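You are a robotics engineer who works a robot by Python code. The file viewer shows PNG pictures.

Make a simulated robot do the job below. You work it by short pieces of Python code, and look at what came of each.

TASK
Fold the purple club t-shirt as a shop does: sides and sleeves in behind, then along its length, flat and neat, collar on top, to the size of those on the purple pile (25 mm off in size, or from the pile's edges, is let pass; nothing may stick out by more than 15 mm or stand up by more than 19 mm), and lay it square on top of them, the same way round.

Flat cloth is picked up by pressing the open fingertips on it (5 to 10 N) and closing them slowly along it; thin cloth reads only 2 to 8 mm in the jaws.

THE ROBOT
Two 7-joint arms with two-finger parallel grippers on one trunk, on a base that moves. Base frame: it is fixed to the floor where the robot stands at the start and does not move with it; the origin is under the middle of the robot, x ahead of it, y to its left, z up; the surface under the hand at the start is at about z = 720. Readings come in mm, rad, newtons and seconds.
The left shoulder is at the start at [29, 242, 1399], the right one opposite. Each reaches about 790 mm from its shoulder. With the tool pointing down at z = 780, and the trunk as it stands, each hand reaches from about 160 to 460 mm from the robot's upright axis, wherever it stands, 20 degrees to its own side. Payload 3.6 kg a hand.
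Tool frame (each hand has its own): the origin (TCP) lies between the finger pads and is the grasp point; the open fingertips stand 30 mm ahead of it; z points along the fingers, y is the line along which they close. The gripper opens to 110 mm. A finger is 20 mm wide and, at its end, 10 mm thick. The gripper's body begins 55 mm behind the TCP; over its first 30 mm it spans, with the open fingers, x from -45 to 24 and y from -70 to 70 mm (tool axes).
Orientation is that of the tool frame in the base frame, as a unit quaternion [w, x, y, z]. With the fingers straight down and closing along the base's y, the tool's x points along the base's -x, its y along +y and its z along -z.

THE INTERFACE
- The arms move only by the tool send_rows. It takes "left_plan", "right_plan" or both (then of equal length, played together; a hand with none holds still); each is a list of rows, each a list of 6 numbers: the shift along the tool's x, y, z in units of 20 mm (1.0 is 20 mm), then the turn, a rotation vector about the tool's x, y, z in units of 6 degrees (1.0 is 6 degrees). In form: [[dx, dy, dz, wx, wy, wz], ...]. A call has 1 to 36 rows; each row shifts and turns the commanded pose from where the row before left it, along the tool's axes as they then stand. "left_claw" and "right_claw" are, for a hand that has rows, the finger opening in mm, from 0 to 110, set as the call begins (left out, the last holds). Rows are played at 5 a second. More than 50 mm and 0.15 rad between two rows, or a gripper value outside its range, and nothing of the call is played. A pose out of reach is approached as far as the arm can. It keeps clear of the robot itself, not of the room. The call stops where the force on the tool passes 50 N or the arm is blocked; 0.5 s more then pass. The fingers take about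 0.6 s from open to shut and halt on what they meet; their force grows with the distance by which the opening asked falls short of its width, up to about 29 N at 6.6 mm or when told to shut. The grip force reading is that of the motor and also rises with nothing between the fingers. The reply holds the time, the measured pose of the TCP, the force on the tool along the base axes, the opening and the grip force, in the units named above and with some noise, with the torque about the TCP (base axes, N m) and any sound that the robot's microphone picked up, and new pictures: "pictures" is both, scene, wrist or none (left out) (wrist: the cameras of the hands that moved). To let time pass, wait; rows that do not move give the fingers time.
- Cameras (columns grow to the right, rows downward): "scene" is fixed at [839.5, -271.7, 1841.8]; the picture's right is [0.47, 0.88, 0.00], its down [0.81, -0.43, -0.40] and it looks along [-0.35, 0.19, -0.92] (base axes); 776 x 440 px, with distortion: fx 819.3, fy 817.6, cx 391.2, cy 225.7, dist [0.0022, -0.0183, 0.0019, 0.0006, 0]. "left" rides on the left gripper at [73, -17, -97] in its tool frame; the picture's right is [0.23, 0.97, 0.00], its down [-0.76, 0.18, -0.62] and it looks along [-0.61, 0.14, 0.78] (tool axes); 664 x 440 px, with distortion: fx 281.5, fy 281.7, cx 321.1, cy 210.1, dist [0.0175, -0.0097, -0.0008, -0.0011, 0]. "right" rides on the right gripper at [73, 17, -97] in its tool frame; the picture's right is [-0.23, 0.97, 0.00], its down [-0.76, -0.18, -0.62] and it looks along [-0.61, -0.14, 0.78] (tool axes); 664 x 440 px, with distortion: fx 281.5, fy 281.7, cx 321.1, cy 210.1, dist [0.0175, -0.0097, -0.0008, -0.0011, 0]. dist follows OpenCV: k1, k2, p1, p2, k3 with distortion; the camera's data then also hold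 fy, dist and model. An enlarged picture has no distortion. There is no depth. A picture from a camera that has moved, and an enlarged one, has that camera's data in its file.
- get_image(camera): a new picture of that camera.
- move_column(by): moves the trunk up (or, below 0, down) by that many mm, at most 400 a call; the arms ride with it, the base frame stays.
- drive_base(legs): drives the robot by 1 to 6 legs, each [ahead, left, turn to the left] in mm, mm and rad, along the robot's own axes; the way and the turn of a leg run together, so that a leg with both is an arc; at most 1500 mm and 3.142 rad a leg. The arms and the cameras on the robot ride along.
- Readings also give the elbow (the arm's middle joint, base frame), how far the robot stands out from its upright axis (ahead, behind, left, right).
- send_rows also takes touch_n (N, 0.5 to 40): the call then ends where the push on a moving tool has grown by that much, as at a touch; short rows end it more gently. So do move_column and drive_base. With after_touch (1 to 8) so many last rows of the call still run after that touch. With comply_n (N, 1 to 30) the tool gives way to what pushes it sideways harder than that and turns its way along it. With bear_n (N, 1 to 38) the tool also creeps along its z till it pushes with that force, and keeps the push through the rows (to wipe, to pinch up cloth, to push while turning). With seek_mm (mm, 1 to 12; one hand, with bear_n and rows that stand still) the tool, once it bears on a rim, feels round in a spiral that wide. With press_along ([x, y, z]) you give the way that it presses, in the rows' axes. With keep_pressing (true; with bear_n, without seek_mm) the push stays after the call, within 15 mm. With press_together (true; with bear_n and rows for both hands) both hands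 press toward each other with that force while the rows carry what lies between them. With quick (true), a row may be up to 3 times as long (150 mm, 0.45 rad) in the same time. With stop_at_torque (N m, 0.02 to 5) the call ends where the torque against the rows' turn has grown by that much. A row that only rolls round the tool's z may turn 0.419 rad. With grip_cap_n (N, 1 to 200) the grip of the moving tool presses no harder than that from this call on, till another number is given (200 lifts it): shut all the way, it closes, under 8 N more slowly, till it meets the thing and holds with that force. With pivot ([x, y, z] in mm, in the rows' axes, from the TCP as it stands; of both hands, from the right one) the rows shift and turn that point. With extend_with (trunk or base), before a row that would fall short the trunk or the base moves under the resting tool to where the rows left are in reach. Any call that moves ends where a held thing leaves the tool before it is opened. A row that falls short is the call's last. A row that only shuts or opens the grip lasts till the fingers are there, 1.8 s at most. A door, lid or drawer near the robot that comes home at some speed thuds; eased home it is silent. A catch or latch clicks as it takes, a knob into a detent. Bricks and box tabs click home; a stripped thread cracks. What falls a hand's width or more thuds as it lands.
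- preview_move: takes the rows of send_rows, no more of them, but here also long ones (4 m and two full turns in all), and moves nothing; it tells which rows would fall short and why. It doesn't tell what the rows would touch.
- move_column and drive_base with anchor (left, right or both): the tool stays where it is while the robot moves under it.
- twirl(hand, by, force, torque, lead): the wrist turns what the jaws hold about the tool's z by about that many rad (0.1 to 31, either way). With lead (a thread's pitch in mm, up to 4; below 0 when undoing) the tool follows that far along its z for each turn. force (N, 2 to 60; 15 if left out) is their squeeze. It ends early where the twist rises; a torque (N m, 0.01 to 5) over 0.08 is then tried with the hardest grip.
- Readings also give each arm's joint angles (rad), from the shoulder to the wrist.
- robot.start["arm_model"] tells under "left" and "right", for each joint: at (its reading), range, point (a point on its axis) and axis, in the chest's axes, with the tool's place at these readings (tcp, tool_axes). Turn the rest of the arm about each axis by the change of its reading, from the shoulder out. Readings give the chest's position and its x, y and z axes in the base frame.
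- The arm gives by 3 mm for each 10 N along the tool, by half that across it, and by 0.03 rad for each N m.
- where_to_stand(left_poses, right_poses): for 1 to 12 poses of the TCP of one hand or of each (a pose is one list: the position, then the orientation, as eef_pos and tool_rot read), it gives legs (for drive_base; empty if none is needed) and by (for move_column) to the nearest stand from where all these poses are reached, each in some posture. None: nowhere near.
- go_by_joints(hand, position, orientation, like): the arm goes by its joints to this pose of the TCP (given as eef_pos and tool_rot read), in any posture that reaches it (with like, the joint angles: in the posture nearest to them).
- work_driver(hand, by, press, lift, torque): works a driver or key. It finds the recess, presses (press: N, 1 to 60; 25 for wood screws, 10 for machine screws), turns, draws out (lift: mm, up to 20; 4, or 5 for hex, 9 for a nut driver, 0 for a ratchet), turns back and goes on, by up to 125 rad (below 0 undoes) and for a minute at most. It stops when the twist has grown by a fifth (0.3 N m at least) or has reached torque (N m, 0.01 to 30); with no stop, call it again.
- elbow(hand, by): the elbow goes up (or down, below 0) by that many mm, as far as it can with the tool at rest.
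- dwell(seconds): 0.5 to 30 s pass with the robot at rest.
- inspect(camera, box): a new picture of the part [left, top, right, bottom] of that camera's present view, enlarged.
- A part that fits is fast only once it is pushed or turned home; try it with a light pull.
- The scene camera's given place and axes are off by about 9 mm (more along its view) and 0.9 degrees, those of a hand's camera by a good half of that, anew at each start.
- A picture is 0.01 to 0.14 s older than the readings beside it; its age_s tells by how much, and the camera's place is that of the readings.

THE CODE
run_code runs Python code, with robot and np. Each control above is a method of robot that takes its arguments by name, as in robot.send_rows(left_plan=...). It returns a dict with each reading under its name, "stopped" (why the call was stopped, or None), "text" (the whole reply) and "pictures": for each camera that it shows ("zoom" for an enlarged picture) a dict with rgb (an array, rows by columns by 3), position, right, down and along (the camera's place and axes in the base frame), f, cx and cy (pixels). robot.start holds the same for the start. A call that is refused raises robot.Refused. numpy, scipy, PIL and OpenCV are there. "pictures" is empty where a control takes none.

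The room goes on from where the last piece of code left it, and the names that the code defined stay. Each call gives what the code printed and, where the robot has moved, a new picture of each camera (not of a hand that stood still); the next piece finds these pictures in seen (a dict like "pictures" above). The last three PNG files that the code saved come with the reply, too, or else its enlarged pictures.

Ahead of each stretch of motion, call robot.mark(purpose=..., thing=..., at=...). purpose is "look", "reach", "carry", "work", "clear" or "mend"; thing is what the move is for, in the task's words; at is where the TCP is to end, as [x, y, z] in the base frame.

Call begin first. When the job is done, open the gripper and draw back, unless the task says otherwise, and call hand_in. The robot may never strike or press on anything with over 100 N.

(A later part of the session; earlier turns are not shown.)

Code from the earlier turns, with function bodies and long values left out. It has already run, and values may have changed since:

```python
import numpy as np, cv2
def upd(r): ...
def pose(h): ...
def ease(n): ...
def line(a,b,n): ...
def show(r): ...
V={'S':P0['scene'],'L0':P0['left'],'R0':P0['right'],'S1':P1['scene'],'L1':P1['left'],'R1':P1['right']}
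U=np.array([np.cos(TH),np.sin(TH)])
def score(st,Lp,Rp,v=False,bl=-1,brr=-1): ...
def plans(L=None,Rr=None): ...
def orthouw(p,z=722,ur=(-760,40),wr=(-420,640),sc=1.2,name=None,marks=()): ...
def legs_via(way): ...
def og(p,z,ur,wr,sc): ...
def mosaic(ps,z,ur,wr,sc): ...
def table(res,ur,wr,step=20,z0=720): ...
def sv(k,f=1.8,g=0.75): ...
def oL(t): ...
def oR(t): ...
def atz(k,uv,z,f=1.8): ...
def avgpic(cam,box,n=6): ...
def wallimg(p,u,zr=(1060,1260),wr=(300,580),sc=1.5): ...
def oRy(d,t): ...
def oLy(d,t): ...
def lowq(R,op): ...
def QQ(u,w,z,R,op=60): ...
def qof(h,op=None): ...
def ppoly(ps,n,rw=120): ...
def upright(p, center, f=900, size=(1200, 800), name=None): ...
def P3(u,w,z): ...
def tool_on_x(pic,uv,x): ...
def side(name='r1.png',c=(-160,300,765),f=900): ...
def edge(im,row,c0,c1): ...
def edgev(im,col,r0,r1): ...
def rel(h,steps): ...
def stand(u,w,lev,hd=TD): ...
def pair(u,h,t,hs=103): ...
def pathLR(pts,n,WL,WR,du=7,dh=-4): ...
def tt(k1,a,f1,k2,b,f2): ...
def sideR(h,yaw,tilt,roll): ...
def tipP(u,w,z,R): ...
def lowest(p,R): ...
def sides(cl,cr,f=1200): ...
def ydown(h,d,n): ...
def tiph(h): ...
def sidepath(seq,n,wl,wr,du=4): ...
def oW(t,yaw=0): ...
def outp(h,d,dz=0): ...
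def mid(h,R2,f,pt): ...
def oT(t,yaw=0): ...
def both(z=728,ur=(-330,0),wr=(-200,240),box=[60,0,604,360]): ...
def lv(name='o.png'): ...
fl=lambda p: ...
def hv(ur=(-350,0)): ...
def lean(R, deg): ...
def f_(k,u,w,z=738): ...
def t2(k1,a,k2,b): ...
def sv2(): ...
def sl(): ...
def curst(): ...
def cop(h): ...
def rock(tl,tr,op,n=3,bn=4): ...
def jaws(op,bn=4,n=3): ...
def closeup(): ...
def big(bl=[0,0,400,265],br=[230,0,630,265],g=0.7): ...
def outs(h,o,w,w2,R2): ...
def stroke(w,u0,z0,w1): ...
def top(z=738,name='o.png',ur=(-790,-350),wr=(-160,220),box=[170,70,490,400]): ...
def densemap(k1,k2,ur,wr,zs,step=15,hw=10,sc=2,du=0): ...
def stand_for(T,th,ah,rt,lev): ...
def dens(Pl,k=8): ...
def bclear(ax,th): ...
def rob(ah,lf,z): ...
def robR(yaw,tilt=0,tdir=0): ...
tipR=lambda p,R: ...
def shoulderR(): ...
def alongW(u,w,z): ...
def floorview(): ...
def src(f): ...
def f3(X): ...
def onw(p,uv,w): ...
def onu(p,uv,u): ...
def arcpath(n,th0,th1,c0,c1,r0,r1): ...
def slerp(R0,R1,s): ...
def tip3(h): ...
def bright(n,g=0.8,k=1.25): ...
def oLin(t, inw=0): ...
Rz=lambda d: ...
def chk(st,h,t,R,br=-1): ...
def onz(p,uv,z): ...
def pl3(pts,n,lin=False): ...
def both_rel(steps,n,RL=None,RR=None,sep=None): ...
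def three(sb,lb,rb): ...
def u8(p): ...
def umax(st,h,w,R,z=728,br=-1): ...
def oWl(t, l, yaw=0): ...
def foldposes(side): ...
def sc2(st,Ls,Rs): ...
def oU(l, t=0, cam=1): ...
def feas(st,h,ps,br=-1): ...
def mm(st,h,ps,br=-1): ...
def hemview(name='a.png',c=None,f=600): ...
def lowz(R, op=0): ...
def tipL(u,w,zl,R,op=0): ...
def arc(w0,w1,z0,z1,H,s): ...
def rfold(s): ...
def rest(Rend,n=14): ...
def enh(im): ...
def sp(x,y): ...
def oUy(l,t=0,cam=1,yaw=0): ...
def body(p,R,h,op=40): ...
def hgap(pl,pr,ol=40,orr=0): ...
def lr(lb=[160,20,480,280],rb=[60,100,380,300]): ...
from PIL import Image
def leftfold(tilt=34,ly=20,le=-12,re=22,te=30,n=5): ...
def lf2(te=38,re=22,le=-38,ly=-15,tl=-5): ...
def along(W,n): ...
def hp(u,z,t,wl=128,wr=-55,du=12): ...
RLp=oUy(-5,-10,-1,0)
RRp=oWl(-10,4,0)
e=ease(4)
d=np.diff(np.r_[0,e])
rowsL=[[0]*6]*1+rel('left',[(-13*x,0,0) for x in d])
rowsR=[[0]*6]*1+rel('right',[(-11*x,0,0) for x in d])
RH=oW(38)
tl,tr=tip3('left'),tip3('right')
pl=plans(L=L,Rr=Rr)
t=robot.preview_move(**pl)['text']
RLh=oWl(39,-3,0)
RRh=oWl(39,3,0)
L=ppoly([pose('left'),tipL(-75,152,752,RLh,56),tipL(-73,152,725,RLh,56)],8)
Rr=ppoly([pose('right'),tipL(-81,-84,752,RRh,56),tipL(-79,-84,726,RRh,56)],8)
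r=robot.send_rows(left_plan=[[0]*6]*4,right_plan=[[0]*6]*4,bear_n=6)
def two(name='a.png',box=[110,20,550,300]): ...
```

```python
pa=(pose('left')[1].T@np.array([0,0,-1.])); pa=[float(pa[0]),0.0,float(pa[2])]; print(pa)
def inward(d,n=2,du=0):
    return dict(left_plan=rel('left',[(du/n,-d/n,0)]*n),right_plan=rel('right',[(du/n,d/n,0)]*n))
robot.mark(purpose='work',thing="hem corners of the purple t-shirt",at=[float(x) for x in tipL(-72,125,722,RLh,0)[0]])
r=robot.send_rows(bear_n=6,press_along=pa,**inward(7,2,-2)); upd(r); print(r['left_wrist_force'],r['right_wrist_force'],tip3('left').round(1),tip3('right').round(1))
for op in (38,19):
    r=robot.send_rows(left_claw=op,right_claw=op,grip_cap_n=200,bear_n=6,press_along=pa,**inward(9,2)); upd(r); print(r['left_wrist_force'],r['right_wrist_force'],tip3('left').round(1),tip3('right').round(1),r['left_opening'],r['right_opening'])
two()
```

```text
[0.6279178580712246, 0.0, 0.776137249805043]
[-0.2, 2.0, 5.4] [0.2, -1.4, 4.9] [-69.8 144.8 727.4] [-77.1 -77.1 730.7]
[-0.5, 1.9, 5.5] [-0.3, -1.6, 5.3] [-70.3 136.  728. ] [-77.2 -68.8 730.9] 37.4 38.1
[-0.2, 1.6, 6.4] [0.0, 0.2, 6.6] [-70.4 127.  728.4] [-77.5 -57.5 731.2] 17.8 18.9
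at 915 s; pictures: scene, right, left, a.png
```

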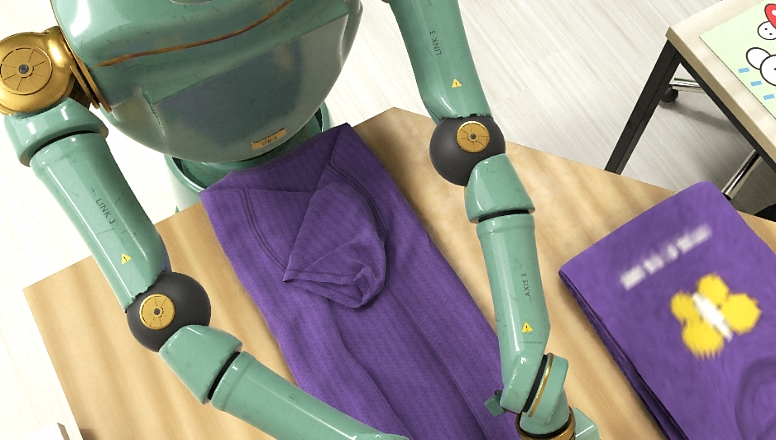

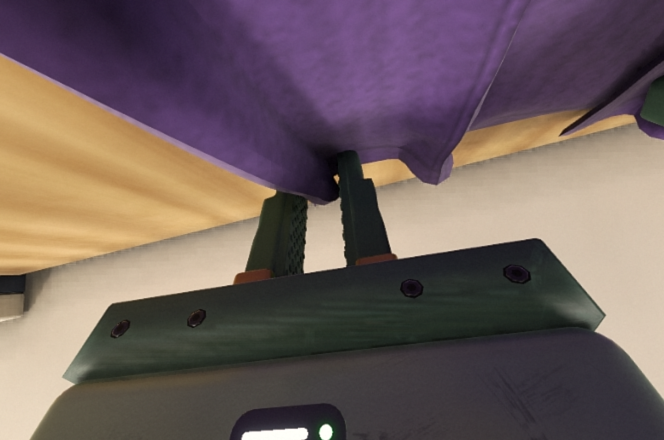

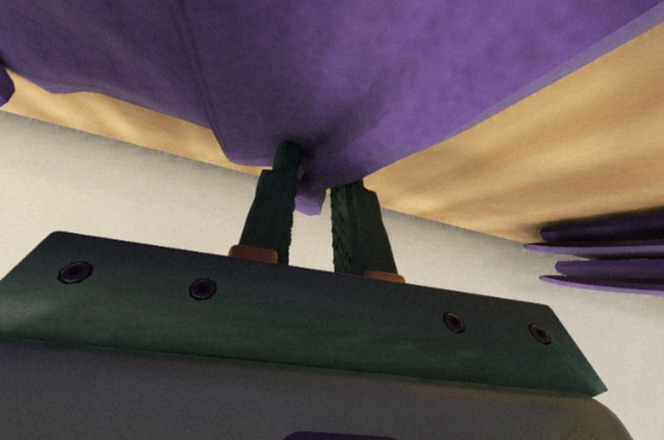

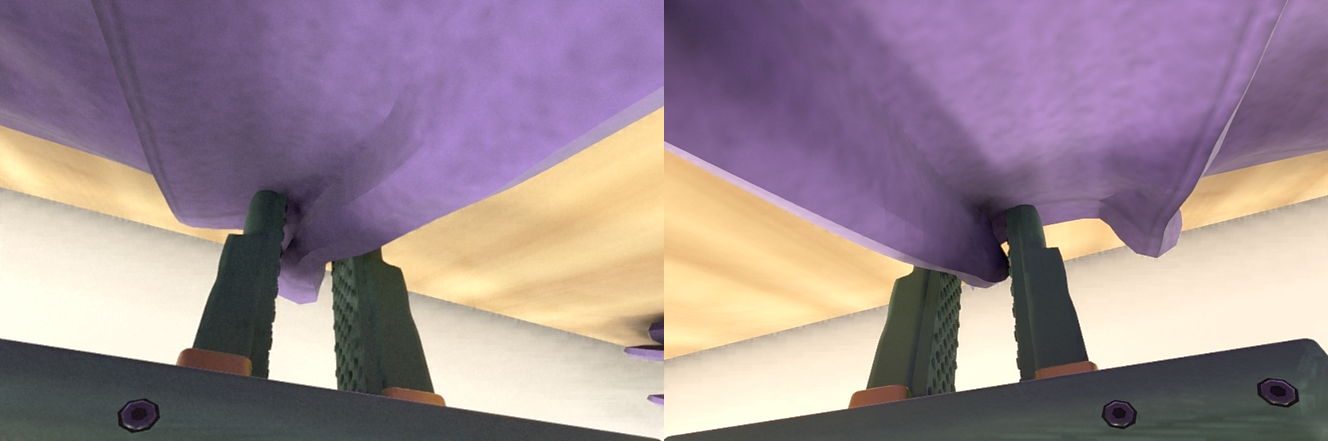

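```python
pl=inward(4,2); pl['left_plan']+= [[0]*6]*3; pl['right_plan']+=[[0]*6]*3
r=robot.send_rows(left_claw=0,right_claw=0,bear_n=6,press_along=pa,**pl); upd(r); show(r); print(tip3('left').round(1),tip3('right').round(1))
two()
```

```text
t 915.9 stopped: None
left [838.1 -50.4 751.7] z [ 0.64 -0.01 -0.77] y [-0.05  1.   -0.06] F [0.1, 1.9, 5.8] open 7.8 grip 5.6 elbow [440.1, 11.1, 958.0] q [1.681, -0.161, -1.58, 0.195, 1.428, -0.833, 0.761]
right [ 839.9 -231.2  755. ] z [ 0.63  0.07 -0.77] y [-0.05  1.    0.06] F [-0.9, -0.9, 6.5] open 4.6 grip 29.3 elbow [467.0, -376.8, 948.2] q [1.637, 0.044, -1.408, 0.578, 1.168, -0.977, 0.991]
base [20.3, -174.2, 0.051] chest [132.9, -166.8, 1030.0] [0.9461, 0.0465, -0.3204] travel [-142.0, 621.0] out [850.0, 300.0, 300.0, 300.0]
["left joints allow a turn about the tool's z of: [3.84, -2.269]", "right joints allow a turn about the tool's z of: [2.094, -4.014]"]
[-71.2 123.4 728.6] [-77.2 -54.8 731.9]
at 916 s; pictures: scene, right, left, a.png
```

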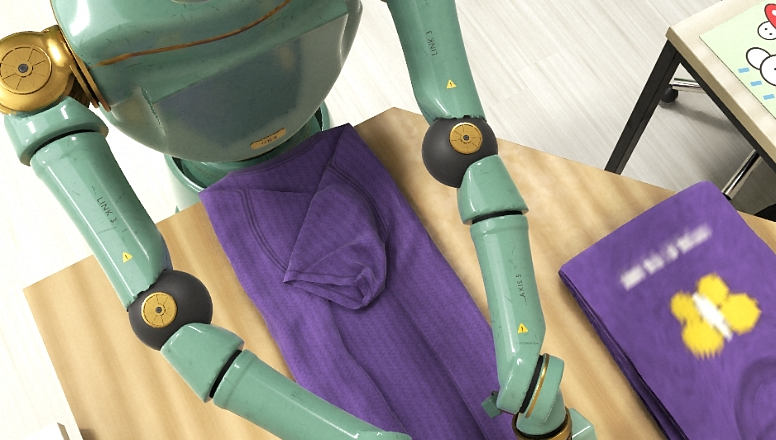

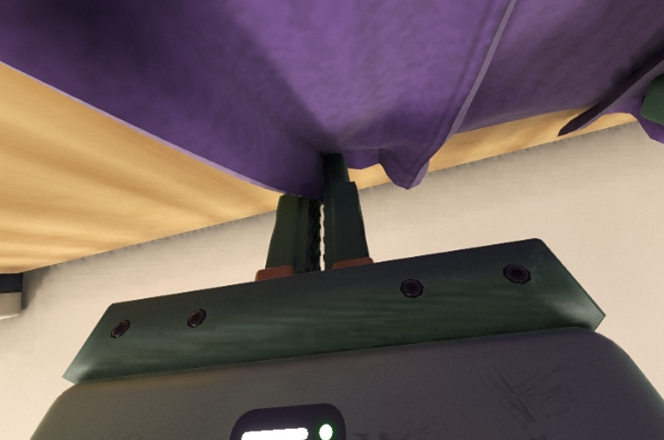

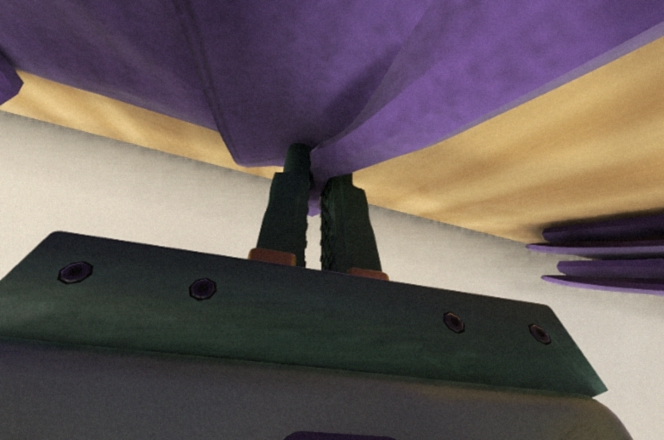

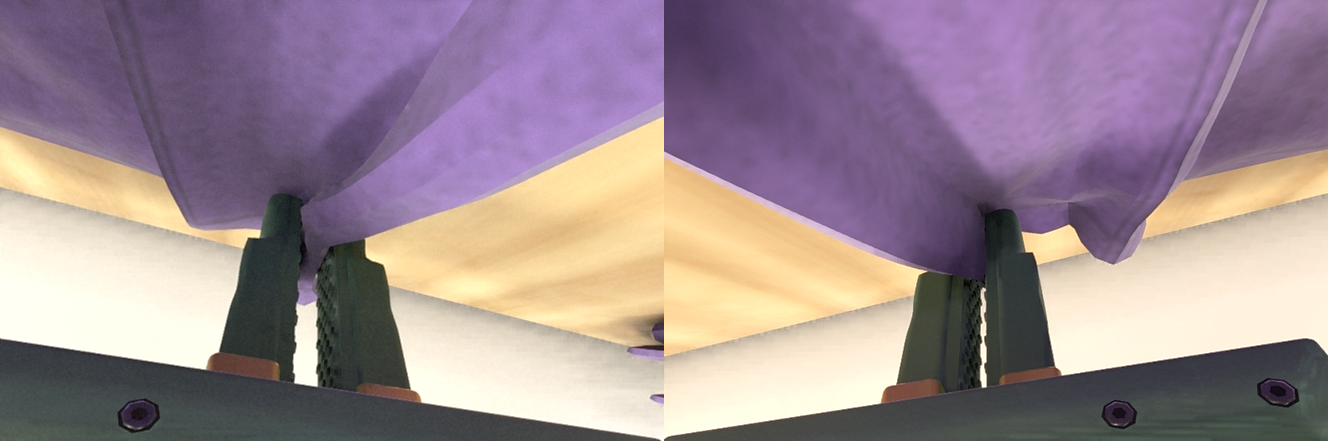

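```python
def hq(u,z,t,du=0,dz=0,wl=124,wr=-56): return tipL(u+du,wl,z+dz,oW(t),0),tipL(u,wr,z,oW(t),0)
W=[(pose('left'),pose('right')),hq(-82,745,39,6,0),hq(-115,790,38,6,2),hq(-165,845,37,5,3)]
L=along([w[0] for w in W],9); Rr=along([w[1] for w in W],9)
pl=plans(L=L,Rr=Rr); t=robot.preview_move(**pl)['text']; print(t[:300])
if 'every row' in t:
    robot.mark(purpose='work',thing="hem of the purple t-shirt, folded up to the shoulders",at=[float(x) for x in hq(-670,765,10)[1][0]])
    r=robot.send_rows(left_claw=0,right_claw=0,**pl); upd(r); show(r); two(box=[0,0,664,330])
```

```text
every row is in reach
Traceback (most recent call last):
  File "code302", line 4, in tipL
    def tipL(u,w,zl,R,op=0): return tipP(u,w,zl+lowz(R,op),R)
                                    ~~~~^^^^^^^^^^^^^^^^^^^^^
  File "code139", line 15, in tipP
    def tipP(u,w,z,R): return (P3(u,w,z)-30*R[:,2],R)
                               ~~^^^^^^^
  File "code108", line 11, in P3
    def P3(u,w,z): return np.r_[xy(u,w),z]
                                ~~^^^^^
  File "code12", line 2, in xy
    def xy(u,w): return O+u*U+w*W
                        ~~~~~^~~~
ValueError: setting an array element with a sequence. The requested array has an inhomogeneous shape after 4 dimensions. The detected shape was (496, 2, 2, 3) + inhomogeneous part.
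at 916 s; pictures: scene
```

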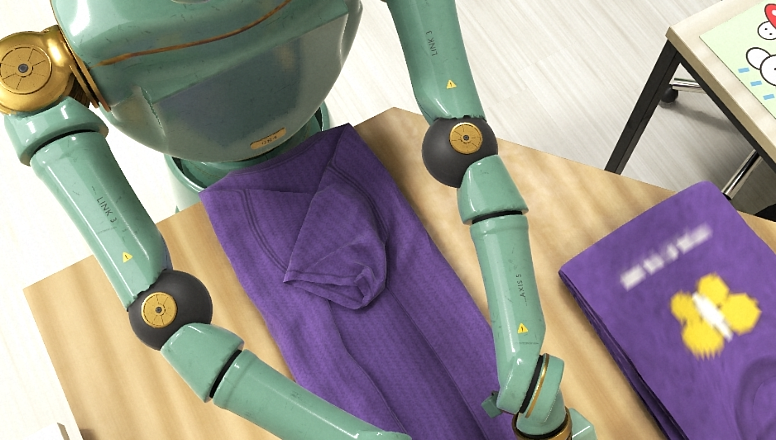

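```python
WP=W; W=np.array([-U[1],U[0]]); print(U,W,tip3('left'),tip3('right'))
assert abs(tip3('left')[1]-123.4)<1
robot.mark(purpose='work',thing="hem of the purple t-shirt, folded up to the shoulders",at=[float(x) for x in hq(-670,765,10)[1][0]])
r=robot.send_rows(left_claw=0,right_claw=0,**pl); upd(r); show(r); two(box=[0,0,664,330])
```

```text
[0.99908591 0.04274754] [-0.04274754  0.99908591] [-71.19211574 123.39104952 728.64885799] [-77.1771107  -54.83395743 731.9205689 ]
t 918.3 stopped: None
left [753.3 -53.8 875.8] z [ 0.6   0.02 -0.8 ] y [-0.03  1.    0.  ] F [0.0, 0.2, -0.6] open 4.6 grip 28.8 elbow [443.0, 155.2, 1045.9] q [1.986, 0.298, -1.691, 1.283, 1.506, -1.377, 1.489]
right [ 754.9 -234.8  872.6] z [ 0.6   0.03 -0.8 ] y [-0.05  1.   -0.  ] F [-0.4, -0.2, -0.5] open 4.5 grip 29.5 elbow [469.9, -472.2, 996.1] q [1.792, 0.347, -1.391, 1.353, 1.377, -1.599, 1.497]
base [20.3, -174.2, 0.051] chest [134.7, -166.8, 1029.0] [0.9451, 0.0465, -0.3234] travel [-142.0, 621.0] out [770.0, 300.0, 380.0, 390.0]
["left joints allow a turn about the tool's z of: [4.363, -1.396]", "right joints allow a turn about the tool's z of: [1.571, -4.538]"]
at 919 s; pictures: scene, right, left, a.png
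```

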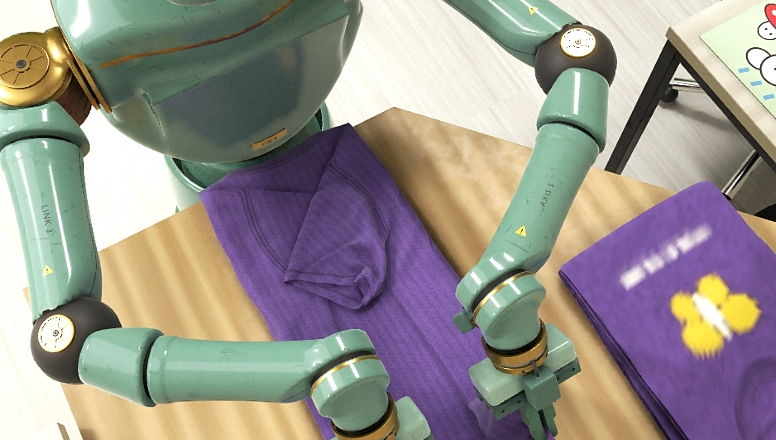

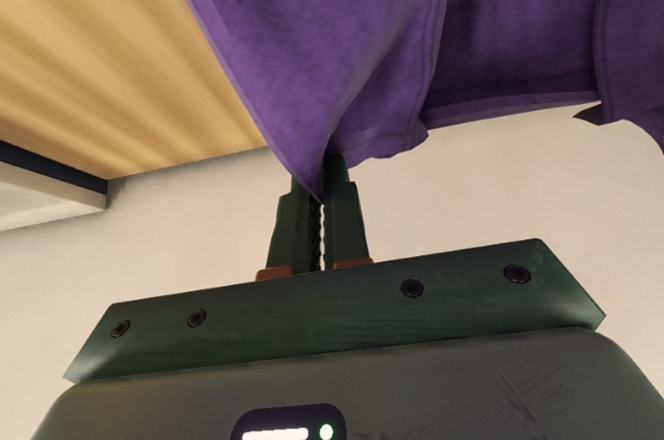

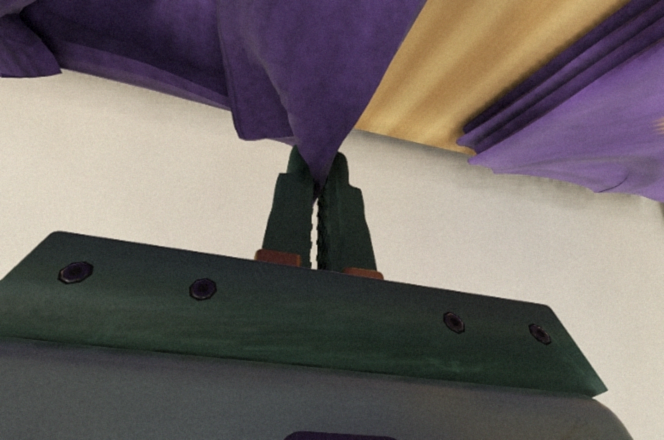

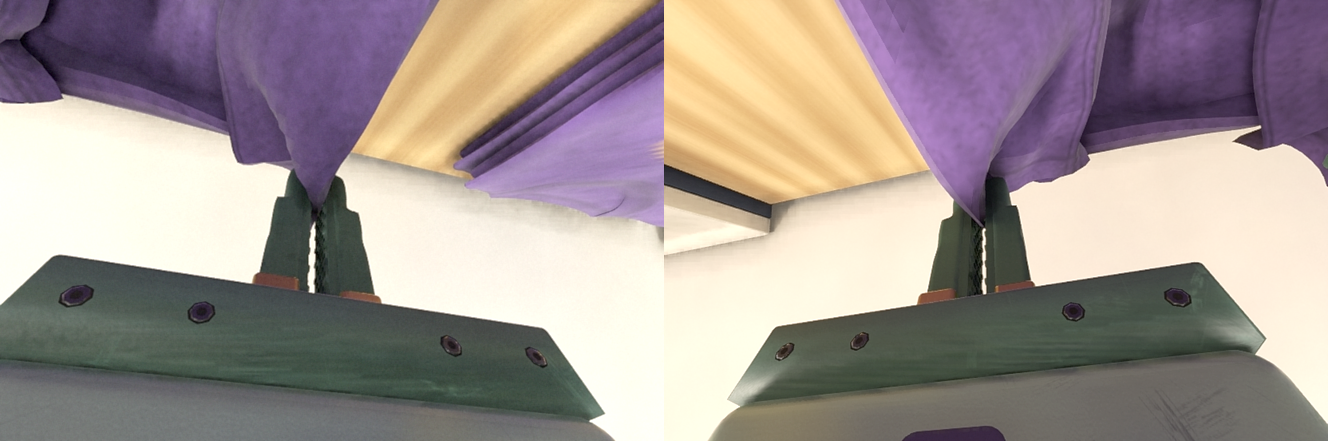

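```python
def hs(u,z,t,l,yaw,du=0,dz=0,wl=124,wr=-56): return tipP(u+du,wl,z+dz,oWl(t,-l,-yaw)),tipP(u,wr,z,oWl(t,l,yaw))
A1=[hs(-280,950,22,35,45,4,5),hs(-395,1022,5,55,90,0,8)]
print('first half',score(curst(),[p[0] for p in A1],[p[1] for p in A1],v=True))
for te in (-10,-22,-35):
  A2=[hs(-395,1022,5,55,90,0,8),hs(-500,950,te*0.3,58,125),hs(-610,845,te*0.7,58,160),hs(-715,757,te,56,180)]
  print('te',te)
  for us in (-912,-980,-1050,-1120,-1190):
    print(us,[round(score(stand(us,34,lev),[p[0] for p in A2],[p[1] for p in A2]),2) for lev in (-369,-300,-250,-200,-140,-80)])
```

```text
L ext 437 [ 1.8  0.6 -1.1  1.7  1.9 -1.6  0.8] [ 395.  255. 1001.] | R ext 428 [ 1.7  0.7 -1.   1.8  1.9 -1.6  0.8] [ 429. -574.  994.] | arms 212 trunk 475
  L ext 392 [ 1.7  0.9 -0.9  1.9  2.4 -1.4 -0. ] [ 351.  305. 1004.] | R ext 386 [ 1.7  0.9 -0.9  1.9  2.4 -1.4 -0.1] [ 385. -632. 1008.] | arms 229 trunk 417
first half 1.171505234224639
te -10
-912 [-9, 0.71, 0.94, 1.31, 1.04, 0.73]
-980 [-9, 1.36, 1.34, 1.34, 1.33, 0.57]
-1050 [1.36, 1.35, 1.36, 1.34, 0.48, -9]
-1120 [0.45, -9, -9, -9, -9, -9]
-1190 [-9, -9, -9, -9, -9, -9]
te -22
-912 [-9, 0.78, 1.02, 1.35, 1.36, 0.68]
-980 [1.3, 1.35, 1.34, 1.33, 1.37, 0.89]
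-1050 [1.24, 1.33, 1.37, 1.34, 0.48, -9]
-1120 [0.45, -9, -9, -9, -9, -9]
-1190 [-9, -9, -9, -9, -9, -9]
te -35
-912 [0.48, 0.85, 1.09, 1.3, 1.3, 1.25]
-980 [0.93, 1.3, 1.3, 1.3, 1.3, 0.8]
-1050 [0.64, 1.08, 1.3, 1.3, 0.48, -9]
-1120 [0.45, -9, -9, -9, -9, -9]
-1190 [-9, -9, -9, -9, -9, -9]
at 919 s; pictures: none, as the robot has not moved
```

```python
WP=[(pose('left'),pose('right')),hs(-225,905,31,18,20,5,4),hs(-285,953,22,35,45,4,5),hs(-340,990,13,47,68,2,7),hs(-395,1022,5,55,90,0,8)]
L=along([w[0] for w in WP],20); Rr=along([w[1] for w in WP],20)
pl=plans(L=L,Rr=Rr); t=robot.preview_move(**pl)['text']; print(t[:400], np.linalg.norm(np.array(pl['left_plan'])[:,3:],axis=1).max(), min(hgap(x,y,5,5) for x,y in zip(L,Rr)))
if 'every row' in t:
    r=robot.send_rows(**pl); upd(r); show(r); two(box=[0,0,664,330])
    V['s']=u8(avgpic('scene',[180,100,560,440],3)); a_=V['s']['rgb']
    Image.fromarray(a_).resize((int(a_.shape[1]*1.6),int(a_.shape[0]*1.6)),Image.BICUBIC).save('c.png'); bright('c.png',0.85,1.15)
```

```text
every row is in reach 1.0268614624498933 44.52141021791913
t 923.2 stopped: None
left [ 529.8  -40.  1047.6] z [ 0.12 -0.81 -0.57] y [0.99 0.11 0.05] F [-0.4, 0.3, -0.8] open 4.5 grip 29.4 elbow [344.1, 314.1, 1025.1] q [1.841, 0.899, -1.044, 1.927, 2.471, -1.347, -0.094]
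right [ 540.3 -267.2 1039.6] z [ 0.05  0.82 -0.57] y [-1.    0.03 -0.05] F [-0.1, 1.3, -0.9] open 4.5 grip 29.4 elbow [395.0, -615.9, 980.0] q [1.613, 0.845, -0.756, 1.948, 2.412, -1.534, 0.04]
base [20.3, -174.2, 0.051] chest [134.7, -166.7, 1028.5] [0.945, 0.0465, -0.3238] travel [-142.0, 621.0] out [570.0, 300.0, 550.0, 540.0]
["left joints allow a turn about the tool's z of: [4.014, -3.491]", "right joints allow a turn about the tool's z of: [3.491, -4.014]"]
at 924 s; pictures: scene, right, left, a.png, c.png
```

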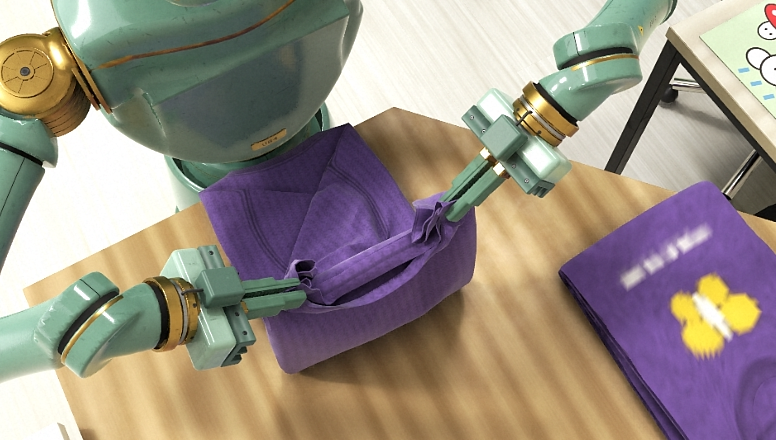

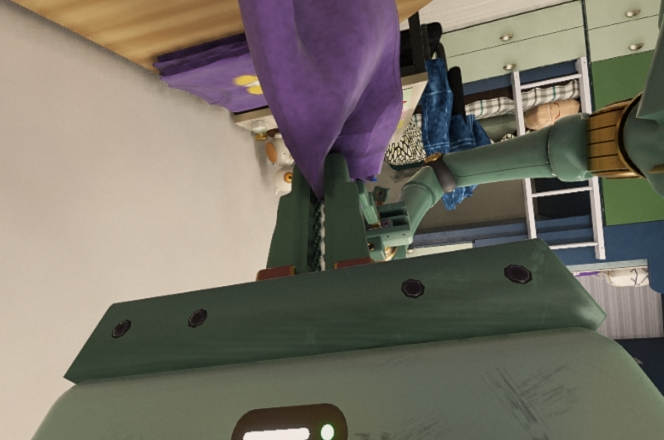

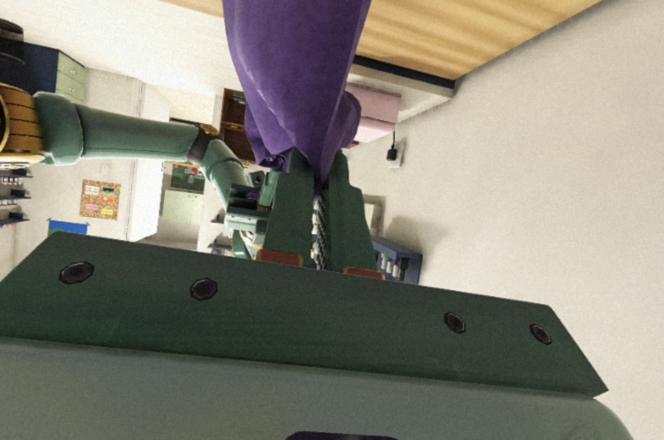

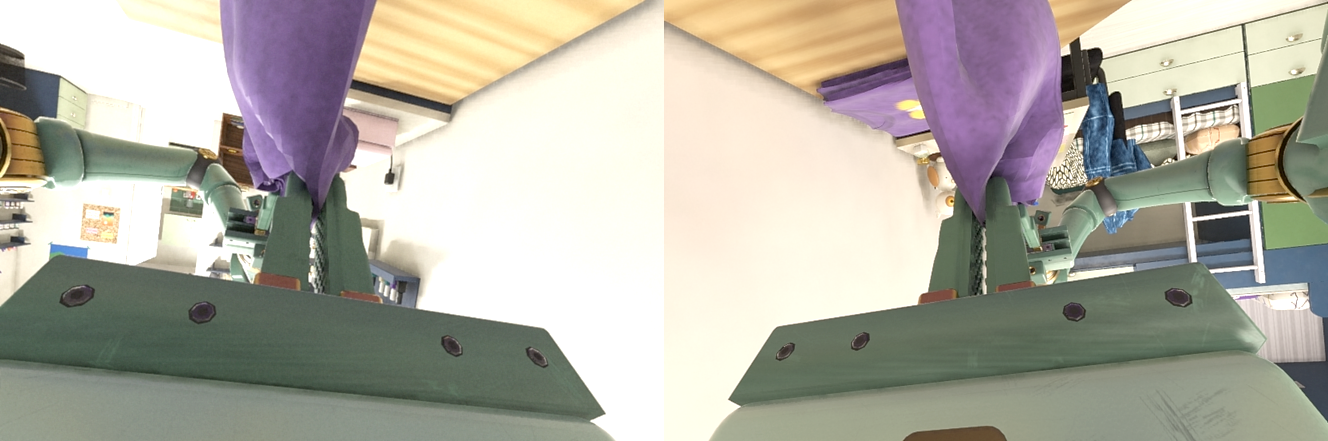

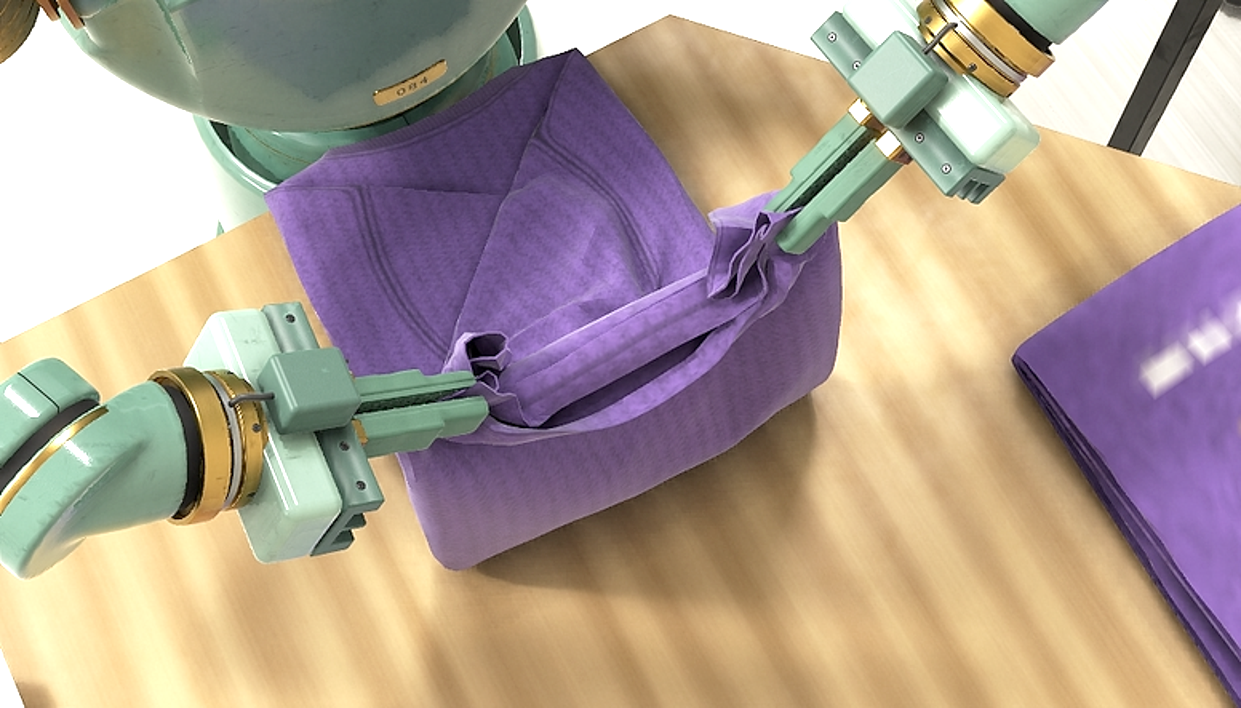

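```python
SB1=stand(-1030,34,-369)
legs=legs_via([SB1[:3]]); print(legs)
r=robot.drive_base(legs=legs,anchor='both'); upd(r); show(r); print(tip3('left'),tip3('right'),curst())
WP=[(pose('left'),pose('right')),hs(-448,985,-1,57,108,-2,7),hs(-500,943,-6,58,125,-3,5),hs(-555,892,-11,58,143,-4,4),hs(-610,840,-15,58,160,-5,3)]
L=along([w[0] for w in WP],16); Rr=along([w[1] for w in WP],16)
WP2=[WP[-1],hs(-660,797,-19,57,172,-6,2),hs(-705,762,-22,56,180,-7,0)]
L2=along([w[0] for w in WP2],8); R2=along([w[1] for w in WP2],8)
t=robot.preview_move(**plans(L=L+L2,Rr=Rr+R2))['text']; print(t[:400], lowest(*L2[-1]), lowest(*R2[-1]))
```

```text
chest gaps [46, 57, 69, 81, 92, 104, 116, 128, 139, 151]
[[-117.30040657822002, -1.2653892564425115, -0.008239433326138919]]
t 927.2 stopped: None
left [ 528.7  -38.3 1047.4] z [ 0.12 -0.81 -0.57] y [0.99 0.12 0.04] F [-0.6, 0.4, -0.6] open 4.5 grip 28.6 elbow [281.2, 246.9, 1028.0] q [1.866, 0.644, -1.054, 1.368, 2.538, -1.567, -0.297]
right [ 539.1 -265.2 1039.2] z [ 0.05  0.82 -0.57] y [-1.    0.03 -0.04] F [0.0, 1.1, -1.1] open 4.5 grip 28.9 elbow [323.0, -555.1, 994.0] q [1.723, 0.576, -0.819, 1.382, 2.426, -1.712, -0.187]
base [-100.5, -174.2, 0.043] chest [16.2, -173.8, 1028.3] [0.9452, 0.0407, -0.324] travel [-142.0, 621.0] out [690.0, 320.0, 490.0, 470.0]
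[-396.39369322  125.2890967  1030.2816874 ] [-395.69357246  -52.84531102 1022.07999064] (-100.5, -174.2, np.float64(2.4637185190625397), -370.9000000000001)
every row is in reach [[-658.0, 221.0, 743.0], [-722.0, 242.0, 757.0]] [[-651.0, -153.0, 743.0], [-715.0, -174.0, 757.0]]
at 928 s; pictures: scene
```

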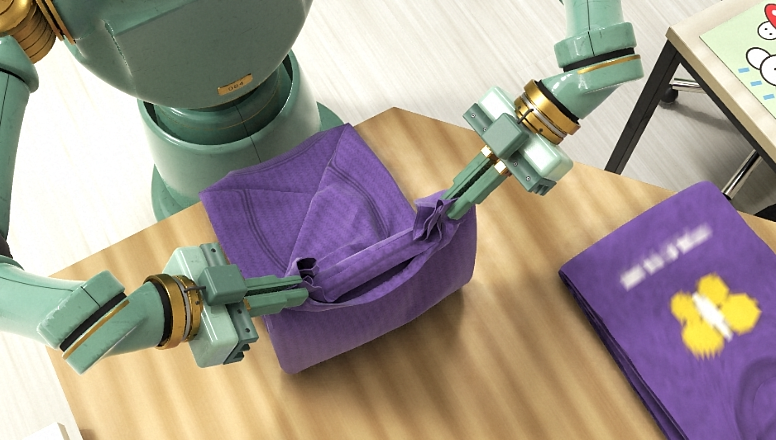

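```python
WP=[(pose('left'),pose('right')),hs(-448,985,-1,57,108,-2,7,123,-56),hs(-500,943,-6,58,125,-3,5,122,-58),hs(-555,892,-11,58,143,-4,4,121,-59),hs(-610,840,-15,58,160,-5,3,120,-60)]
L=along([w[0] for w in WP],16); Rr=along([w[1] for w in WP],16)
r=robot.send_rows(**plans(L=L,Rr=Rr)); upd(r); show(r); two(box=[0,0,664,330])
p=avgpic('scene',[140,70,560,440],4)
orthouw(u8(p),738,(-790,-300),(-200,280),2.0,'c.png'); bright('c.png')
```

```text
t 932.0 stopped: None
left [320.4 -52.2 858.7] z [-0.23 -0.83 -0.51] y [ 0.35 -0.56  0.75] F [-0.5, 0.3, -0.5] open 4.5 grip 28.8 elbow [167.8, 302.1, 873.0] q [1.025, 0.876, -0.723, 2.11, 2.421, -1.501, -1.56]
right [ 335.6 -280.5  855.1] z [-0.29  0.81 -0.51] y [-0.31 -0.59 -0.75] F [0.3, 1.3, -0.7] open 4.5 grip 28.7 elbow [196.0, -605.0, 825.0] q [0.846, 0.721, -0.449, 2.082, 2.438, -1.799, -1.395]
base [-100.4, -174.2, 0.043] chest [15.8, -173.9, 1029.1] [0.9456, 0.0407, -0.3227] travel [-142.0, 621.0] out [550.0, 320.0, 550.0, 510.0]
["left joints allow a turn about the tool's z of: [2.443, -5.236]", "right joints allow a turn about the tool's z of: [5.236, -2.269]"]
at 932 s; pictures: scene, right, left, a.png, c.png
```

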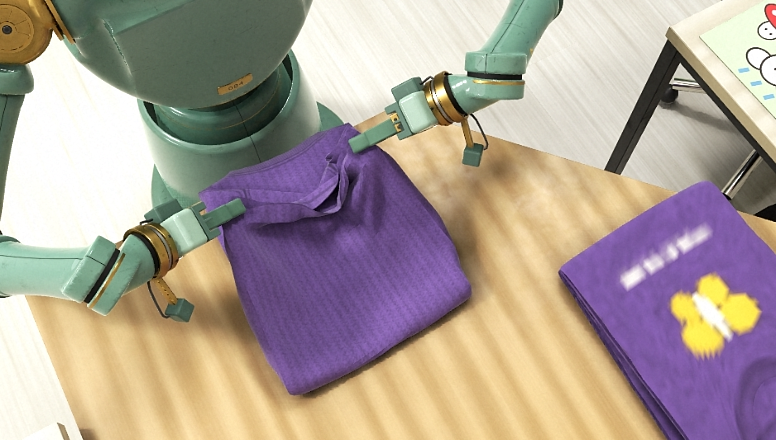

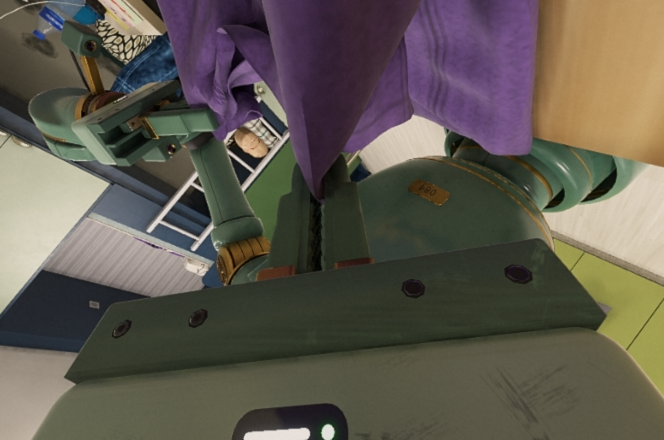

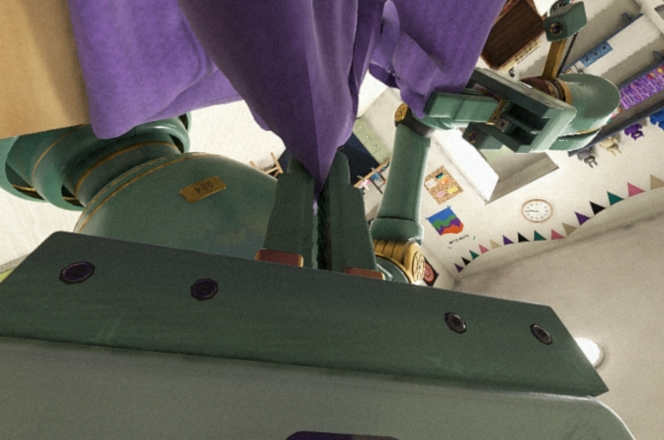

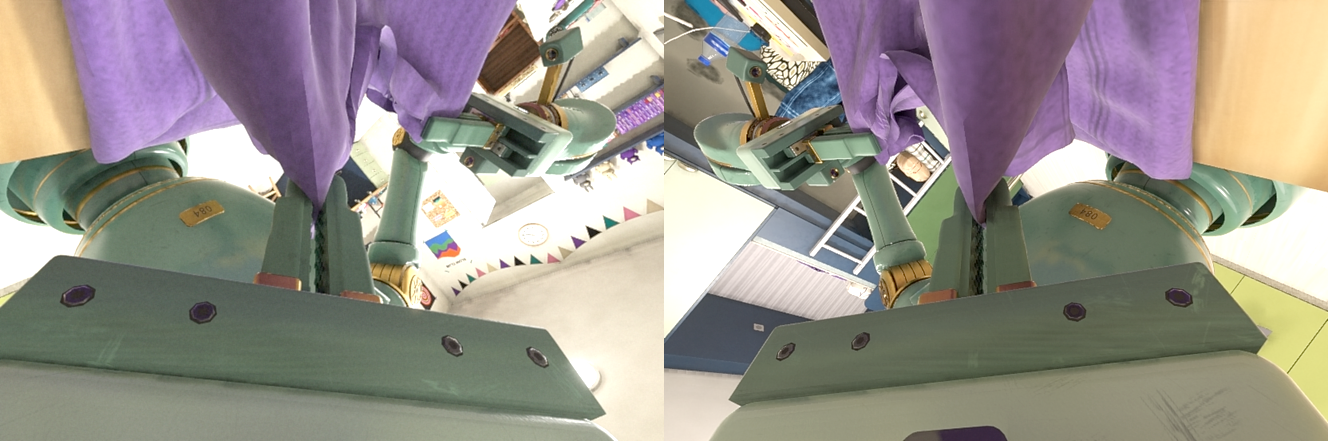

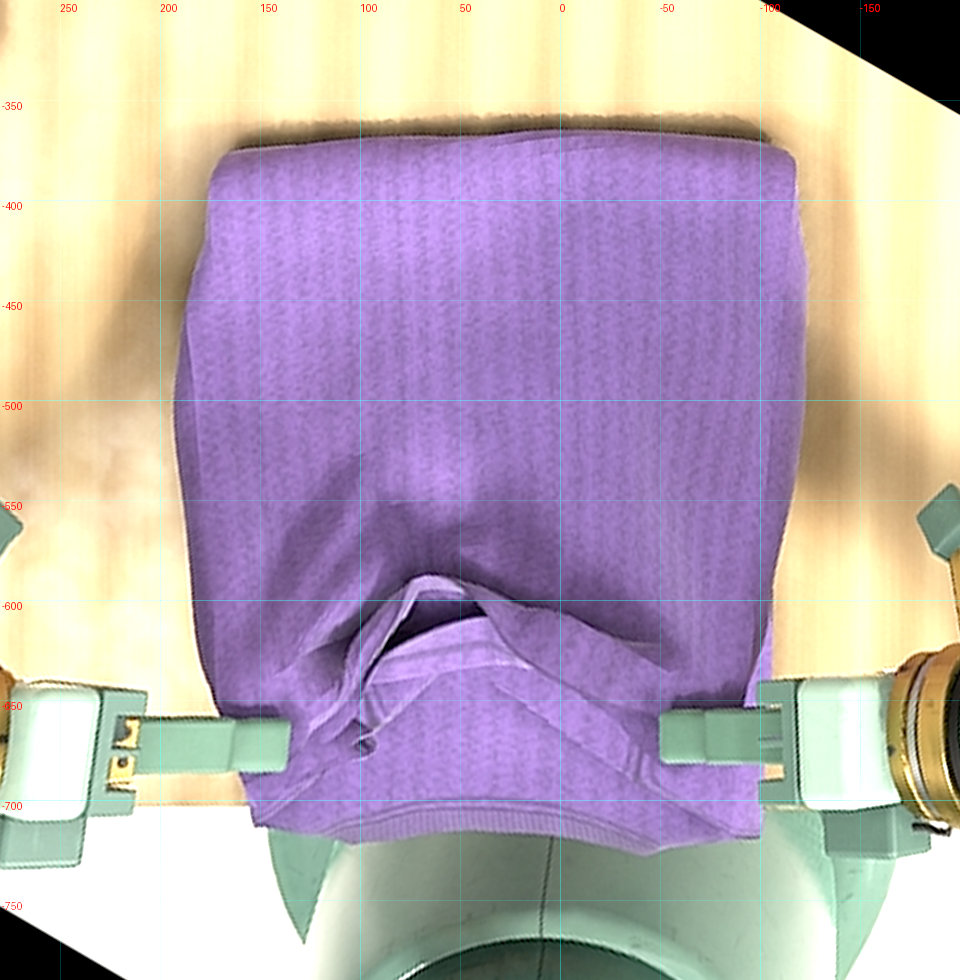

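```python
WP=[(pose('left'),pose('right')),hs(-640,815,-21,58,170,-6,2,120,-60),hs(-670,790,-27,57,178,-6,1,120,-61)]
L=along([w[0] for w in WP],9); Rr=along([w[1] for w in WP],9)
pl=plans(L=L,Rr=Rr); t=robot.preview_move(**pl)['text']; print(t[:400])
if 'every row' in t:
    r=robot.send_rows(**pl); upd(r); show(r); two(box=[0,0,664,330])
    p=avgpic('scene',[140,70,560,440],4)
    orthouw(u8(p),745,(-790,-300),(-200,280),2.0,'c.png'); bright('c.png')
```

```text
every row is in reach
t 934.8 stopped: None
left [265.8 -55.8 805.5] z [-0.42 -0.76 -0.49] y [ 0.06 -0.56  0.83] F [-0.3, 0.6, -0.5] open 4.5 grip 28.6 elbow [147.0, 293.0, 842.0] q [0.867, 0.838, -0.745, 2.119, 2.47, -1.648, -1.906]
right [ 281.8 -281.5  804.6] z [-0.48  0.73 -0.49] y [-0.   -0.56 -0.83] F [0.6, 1.1, -0.9] open 4.5 grip 29.4 elbow [165.9, -594.9, 797.0] q [0.691, 0.679, -0.464, 2.093, 2.525, -1.974, -1.717]
base [-100.4, -174.2, 0.043] chest [15.9, -173.8, 1028.7] [0.9454, 0.0407, -0.3233] travel [-142.0, 621.0] out [520.0, 320.0, 540.0, 500.0]
["left joints allow a turn about the tool's z of: [1.92, -5.585]", "right joints allow a turn about the tool's z of: [5.585, -1.92]"]
at 935 s; pictures: scene, right, left, a.png, c.png
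```

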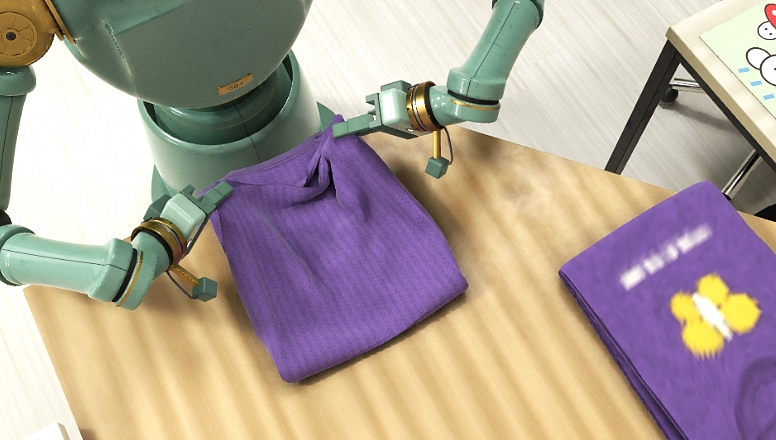

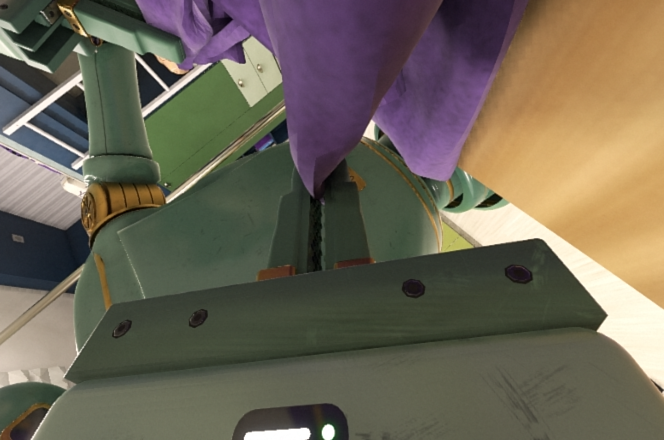

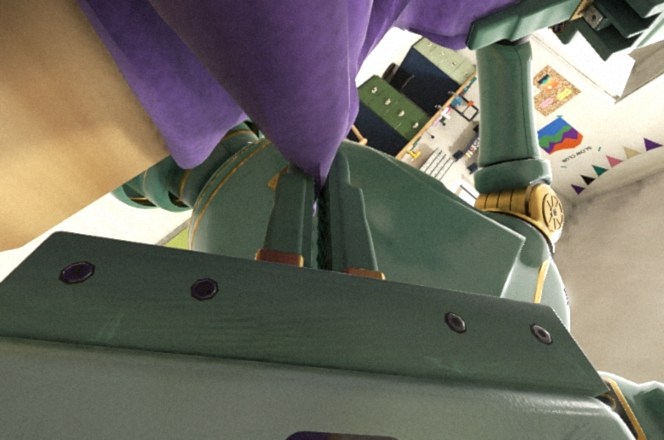

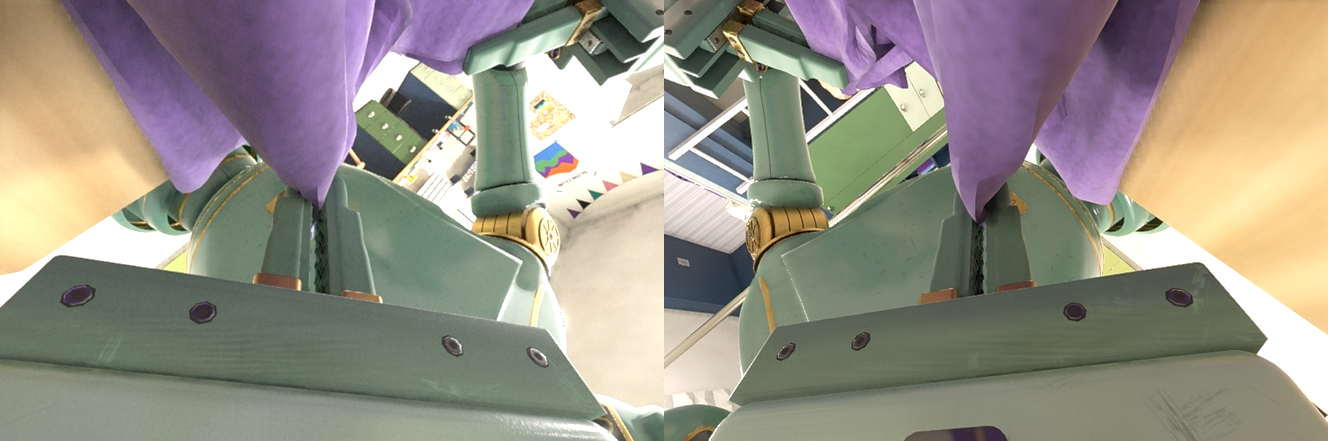

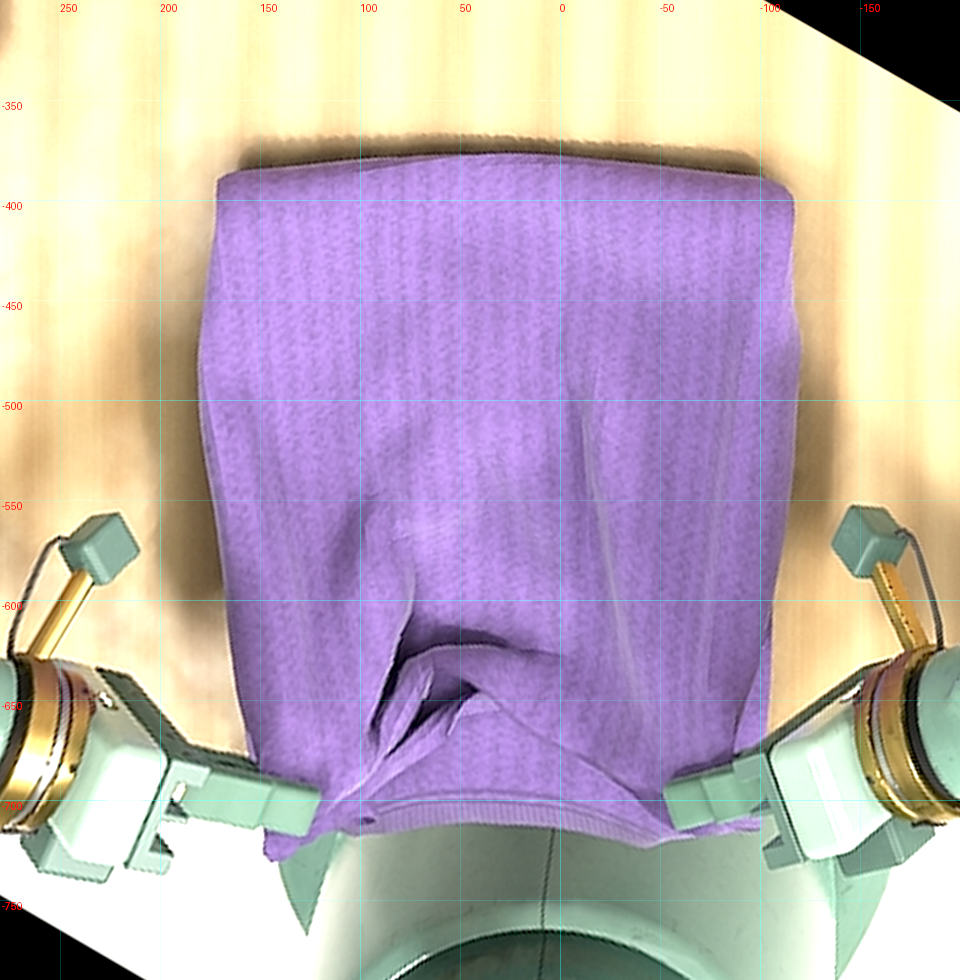

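```python
V['s']=u8(avgpic('scene',[180,90,400,260],5)); a_=V['s']['rgb']
Image.fromarray(a_).resize((int(a_.shape[1]*2),int(a_.shape[0]*2)),Image.BICUBIC).save('c.png'); bright('c.png',0.8,1.2)
```

```text
at 935 s; pictures: c.png
```

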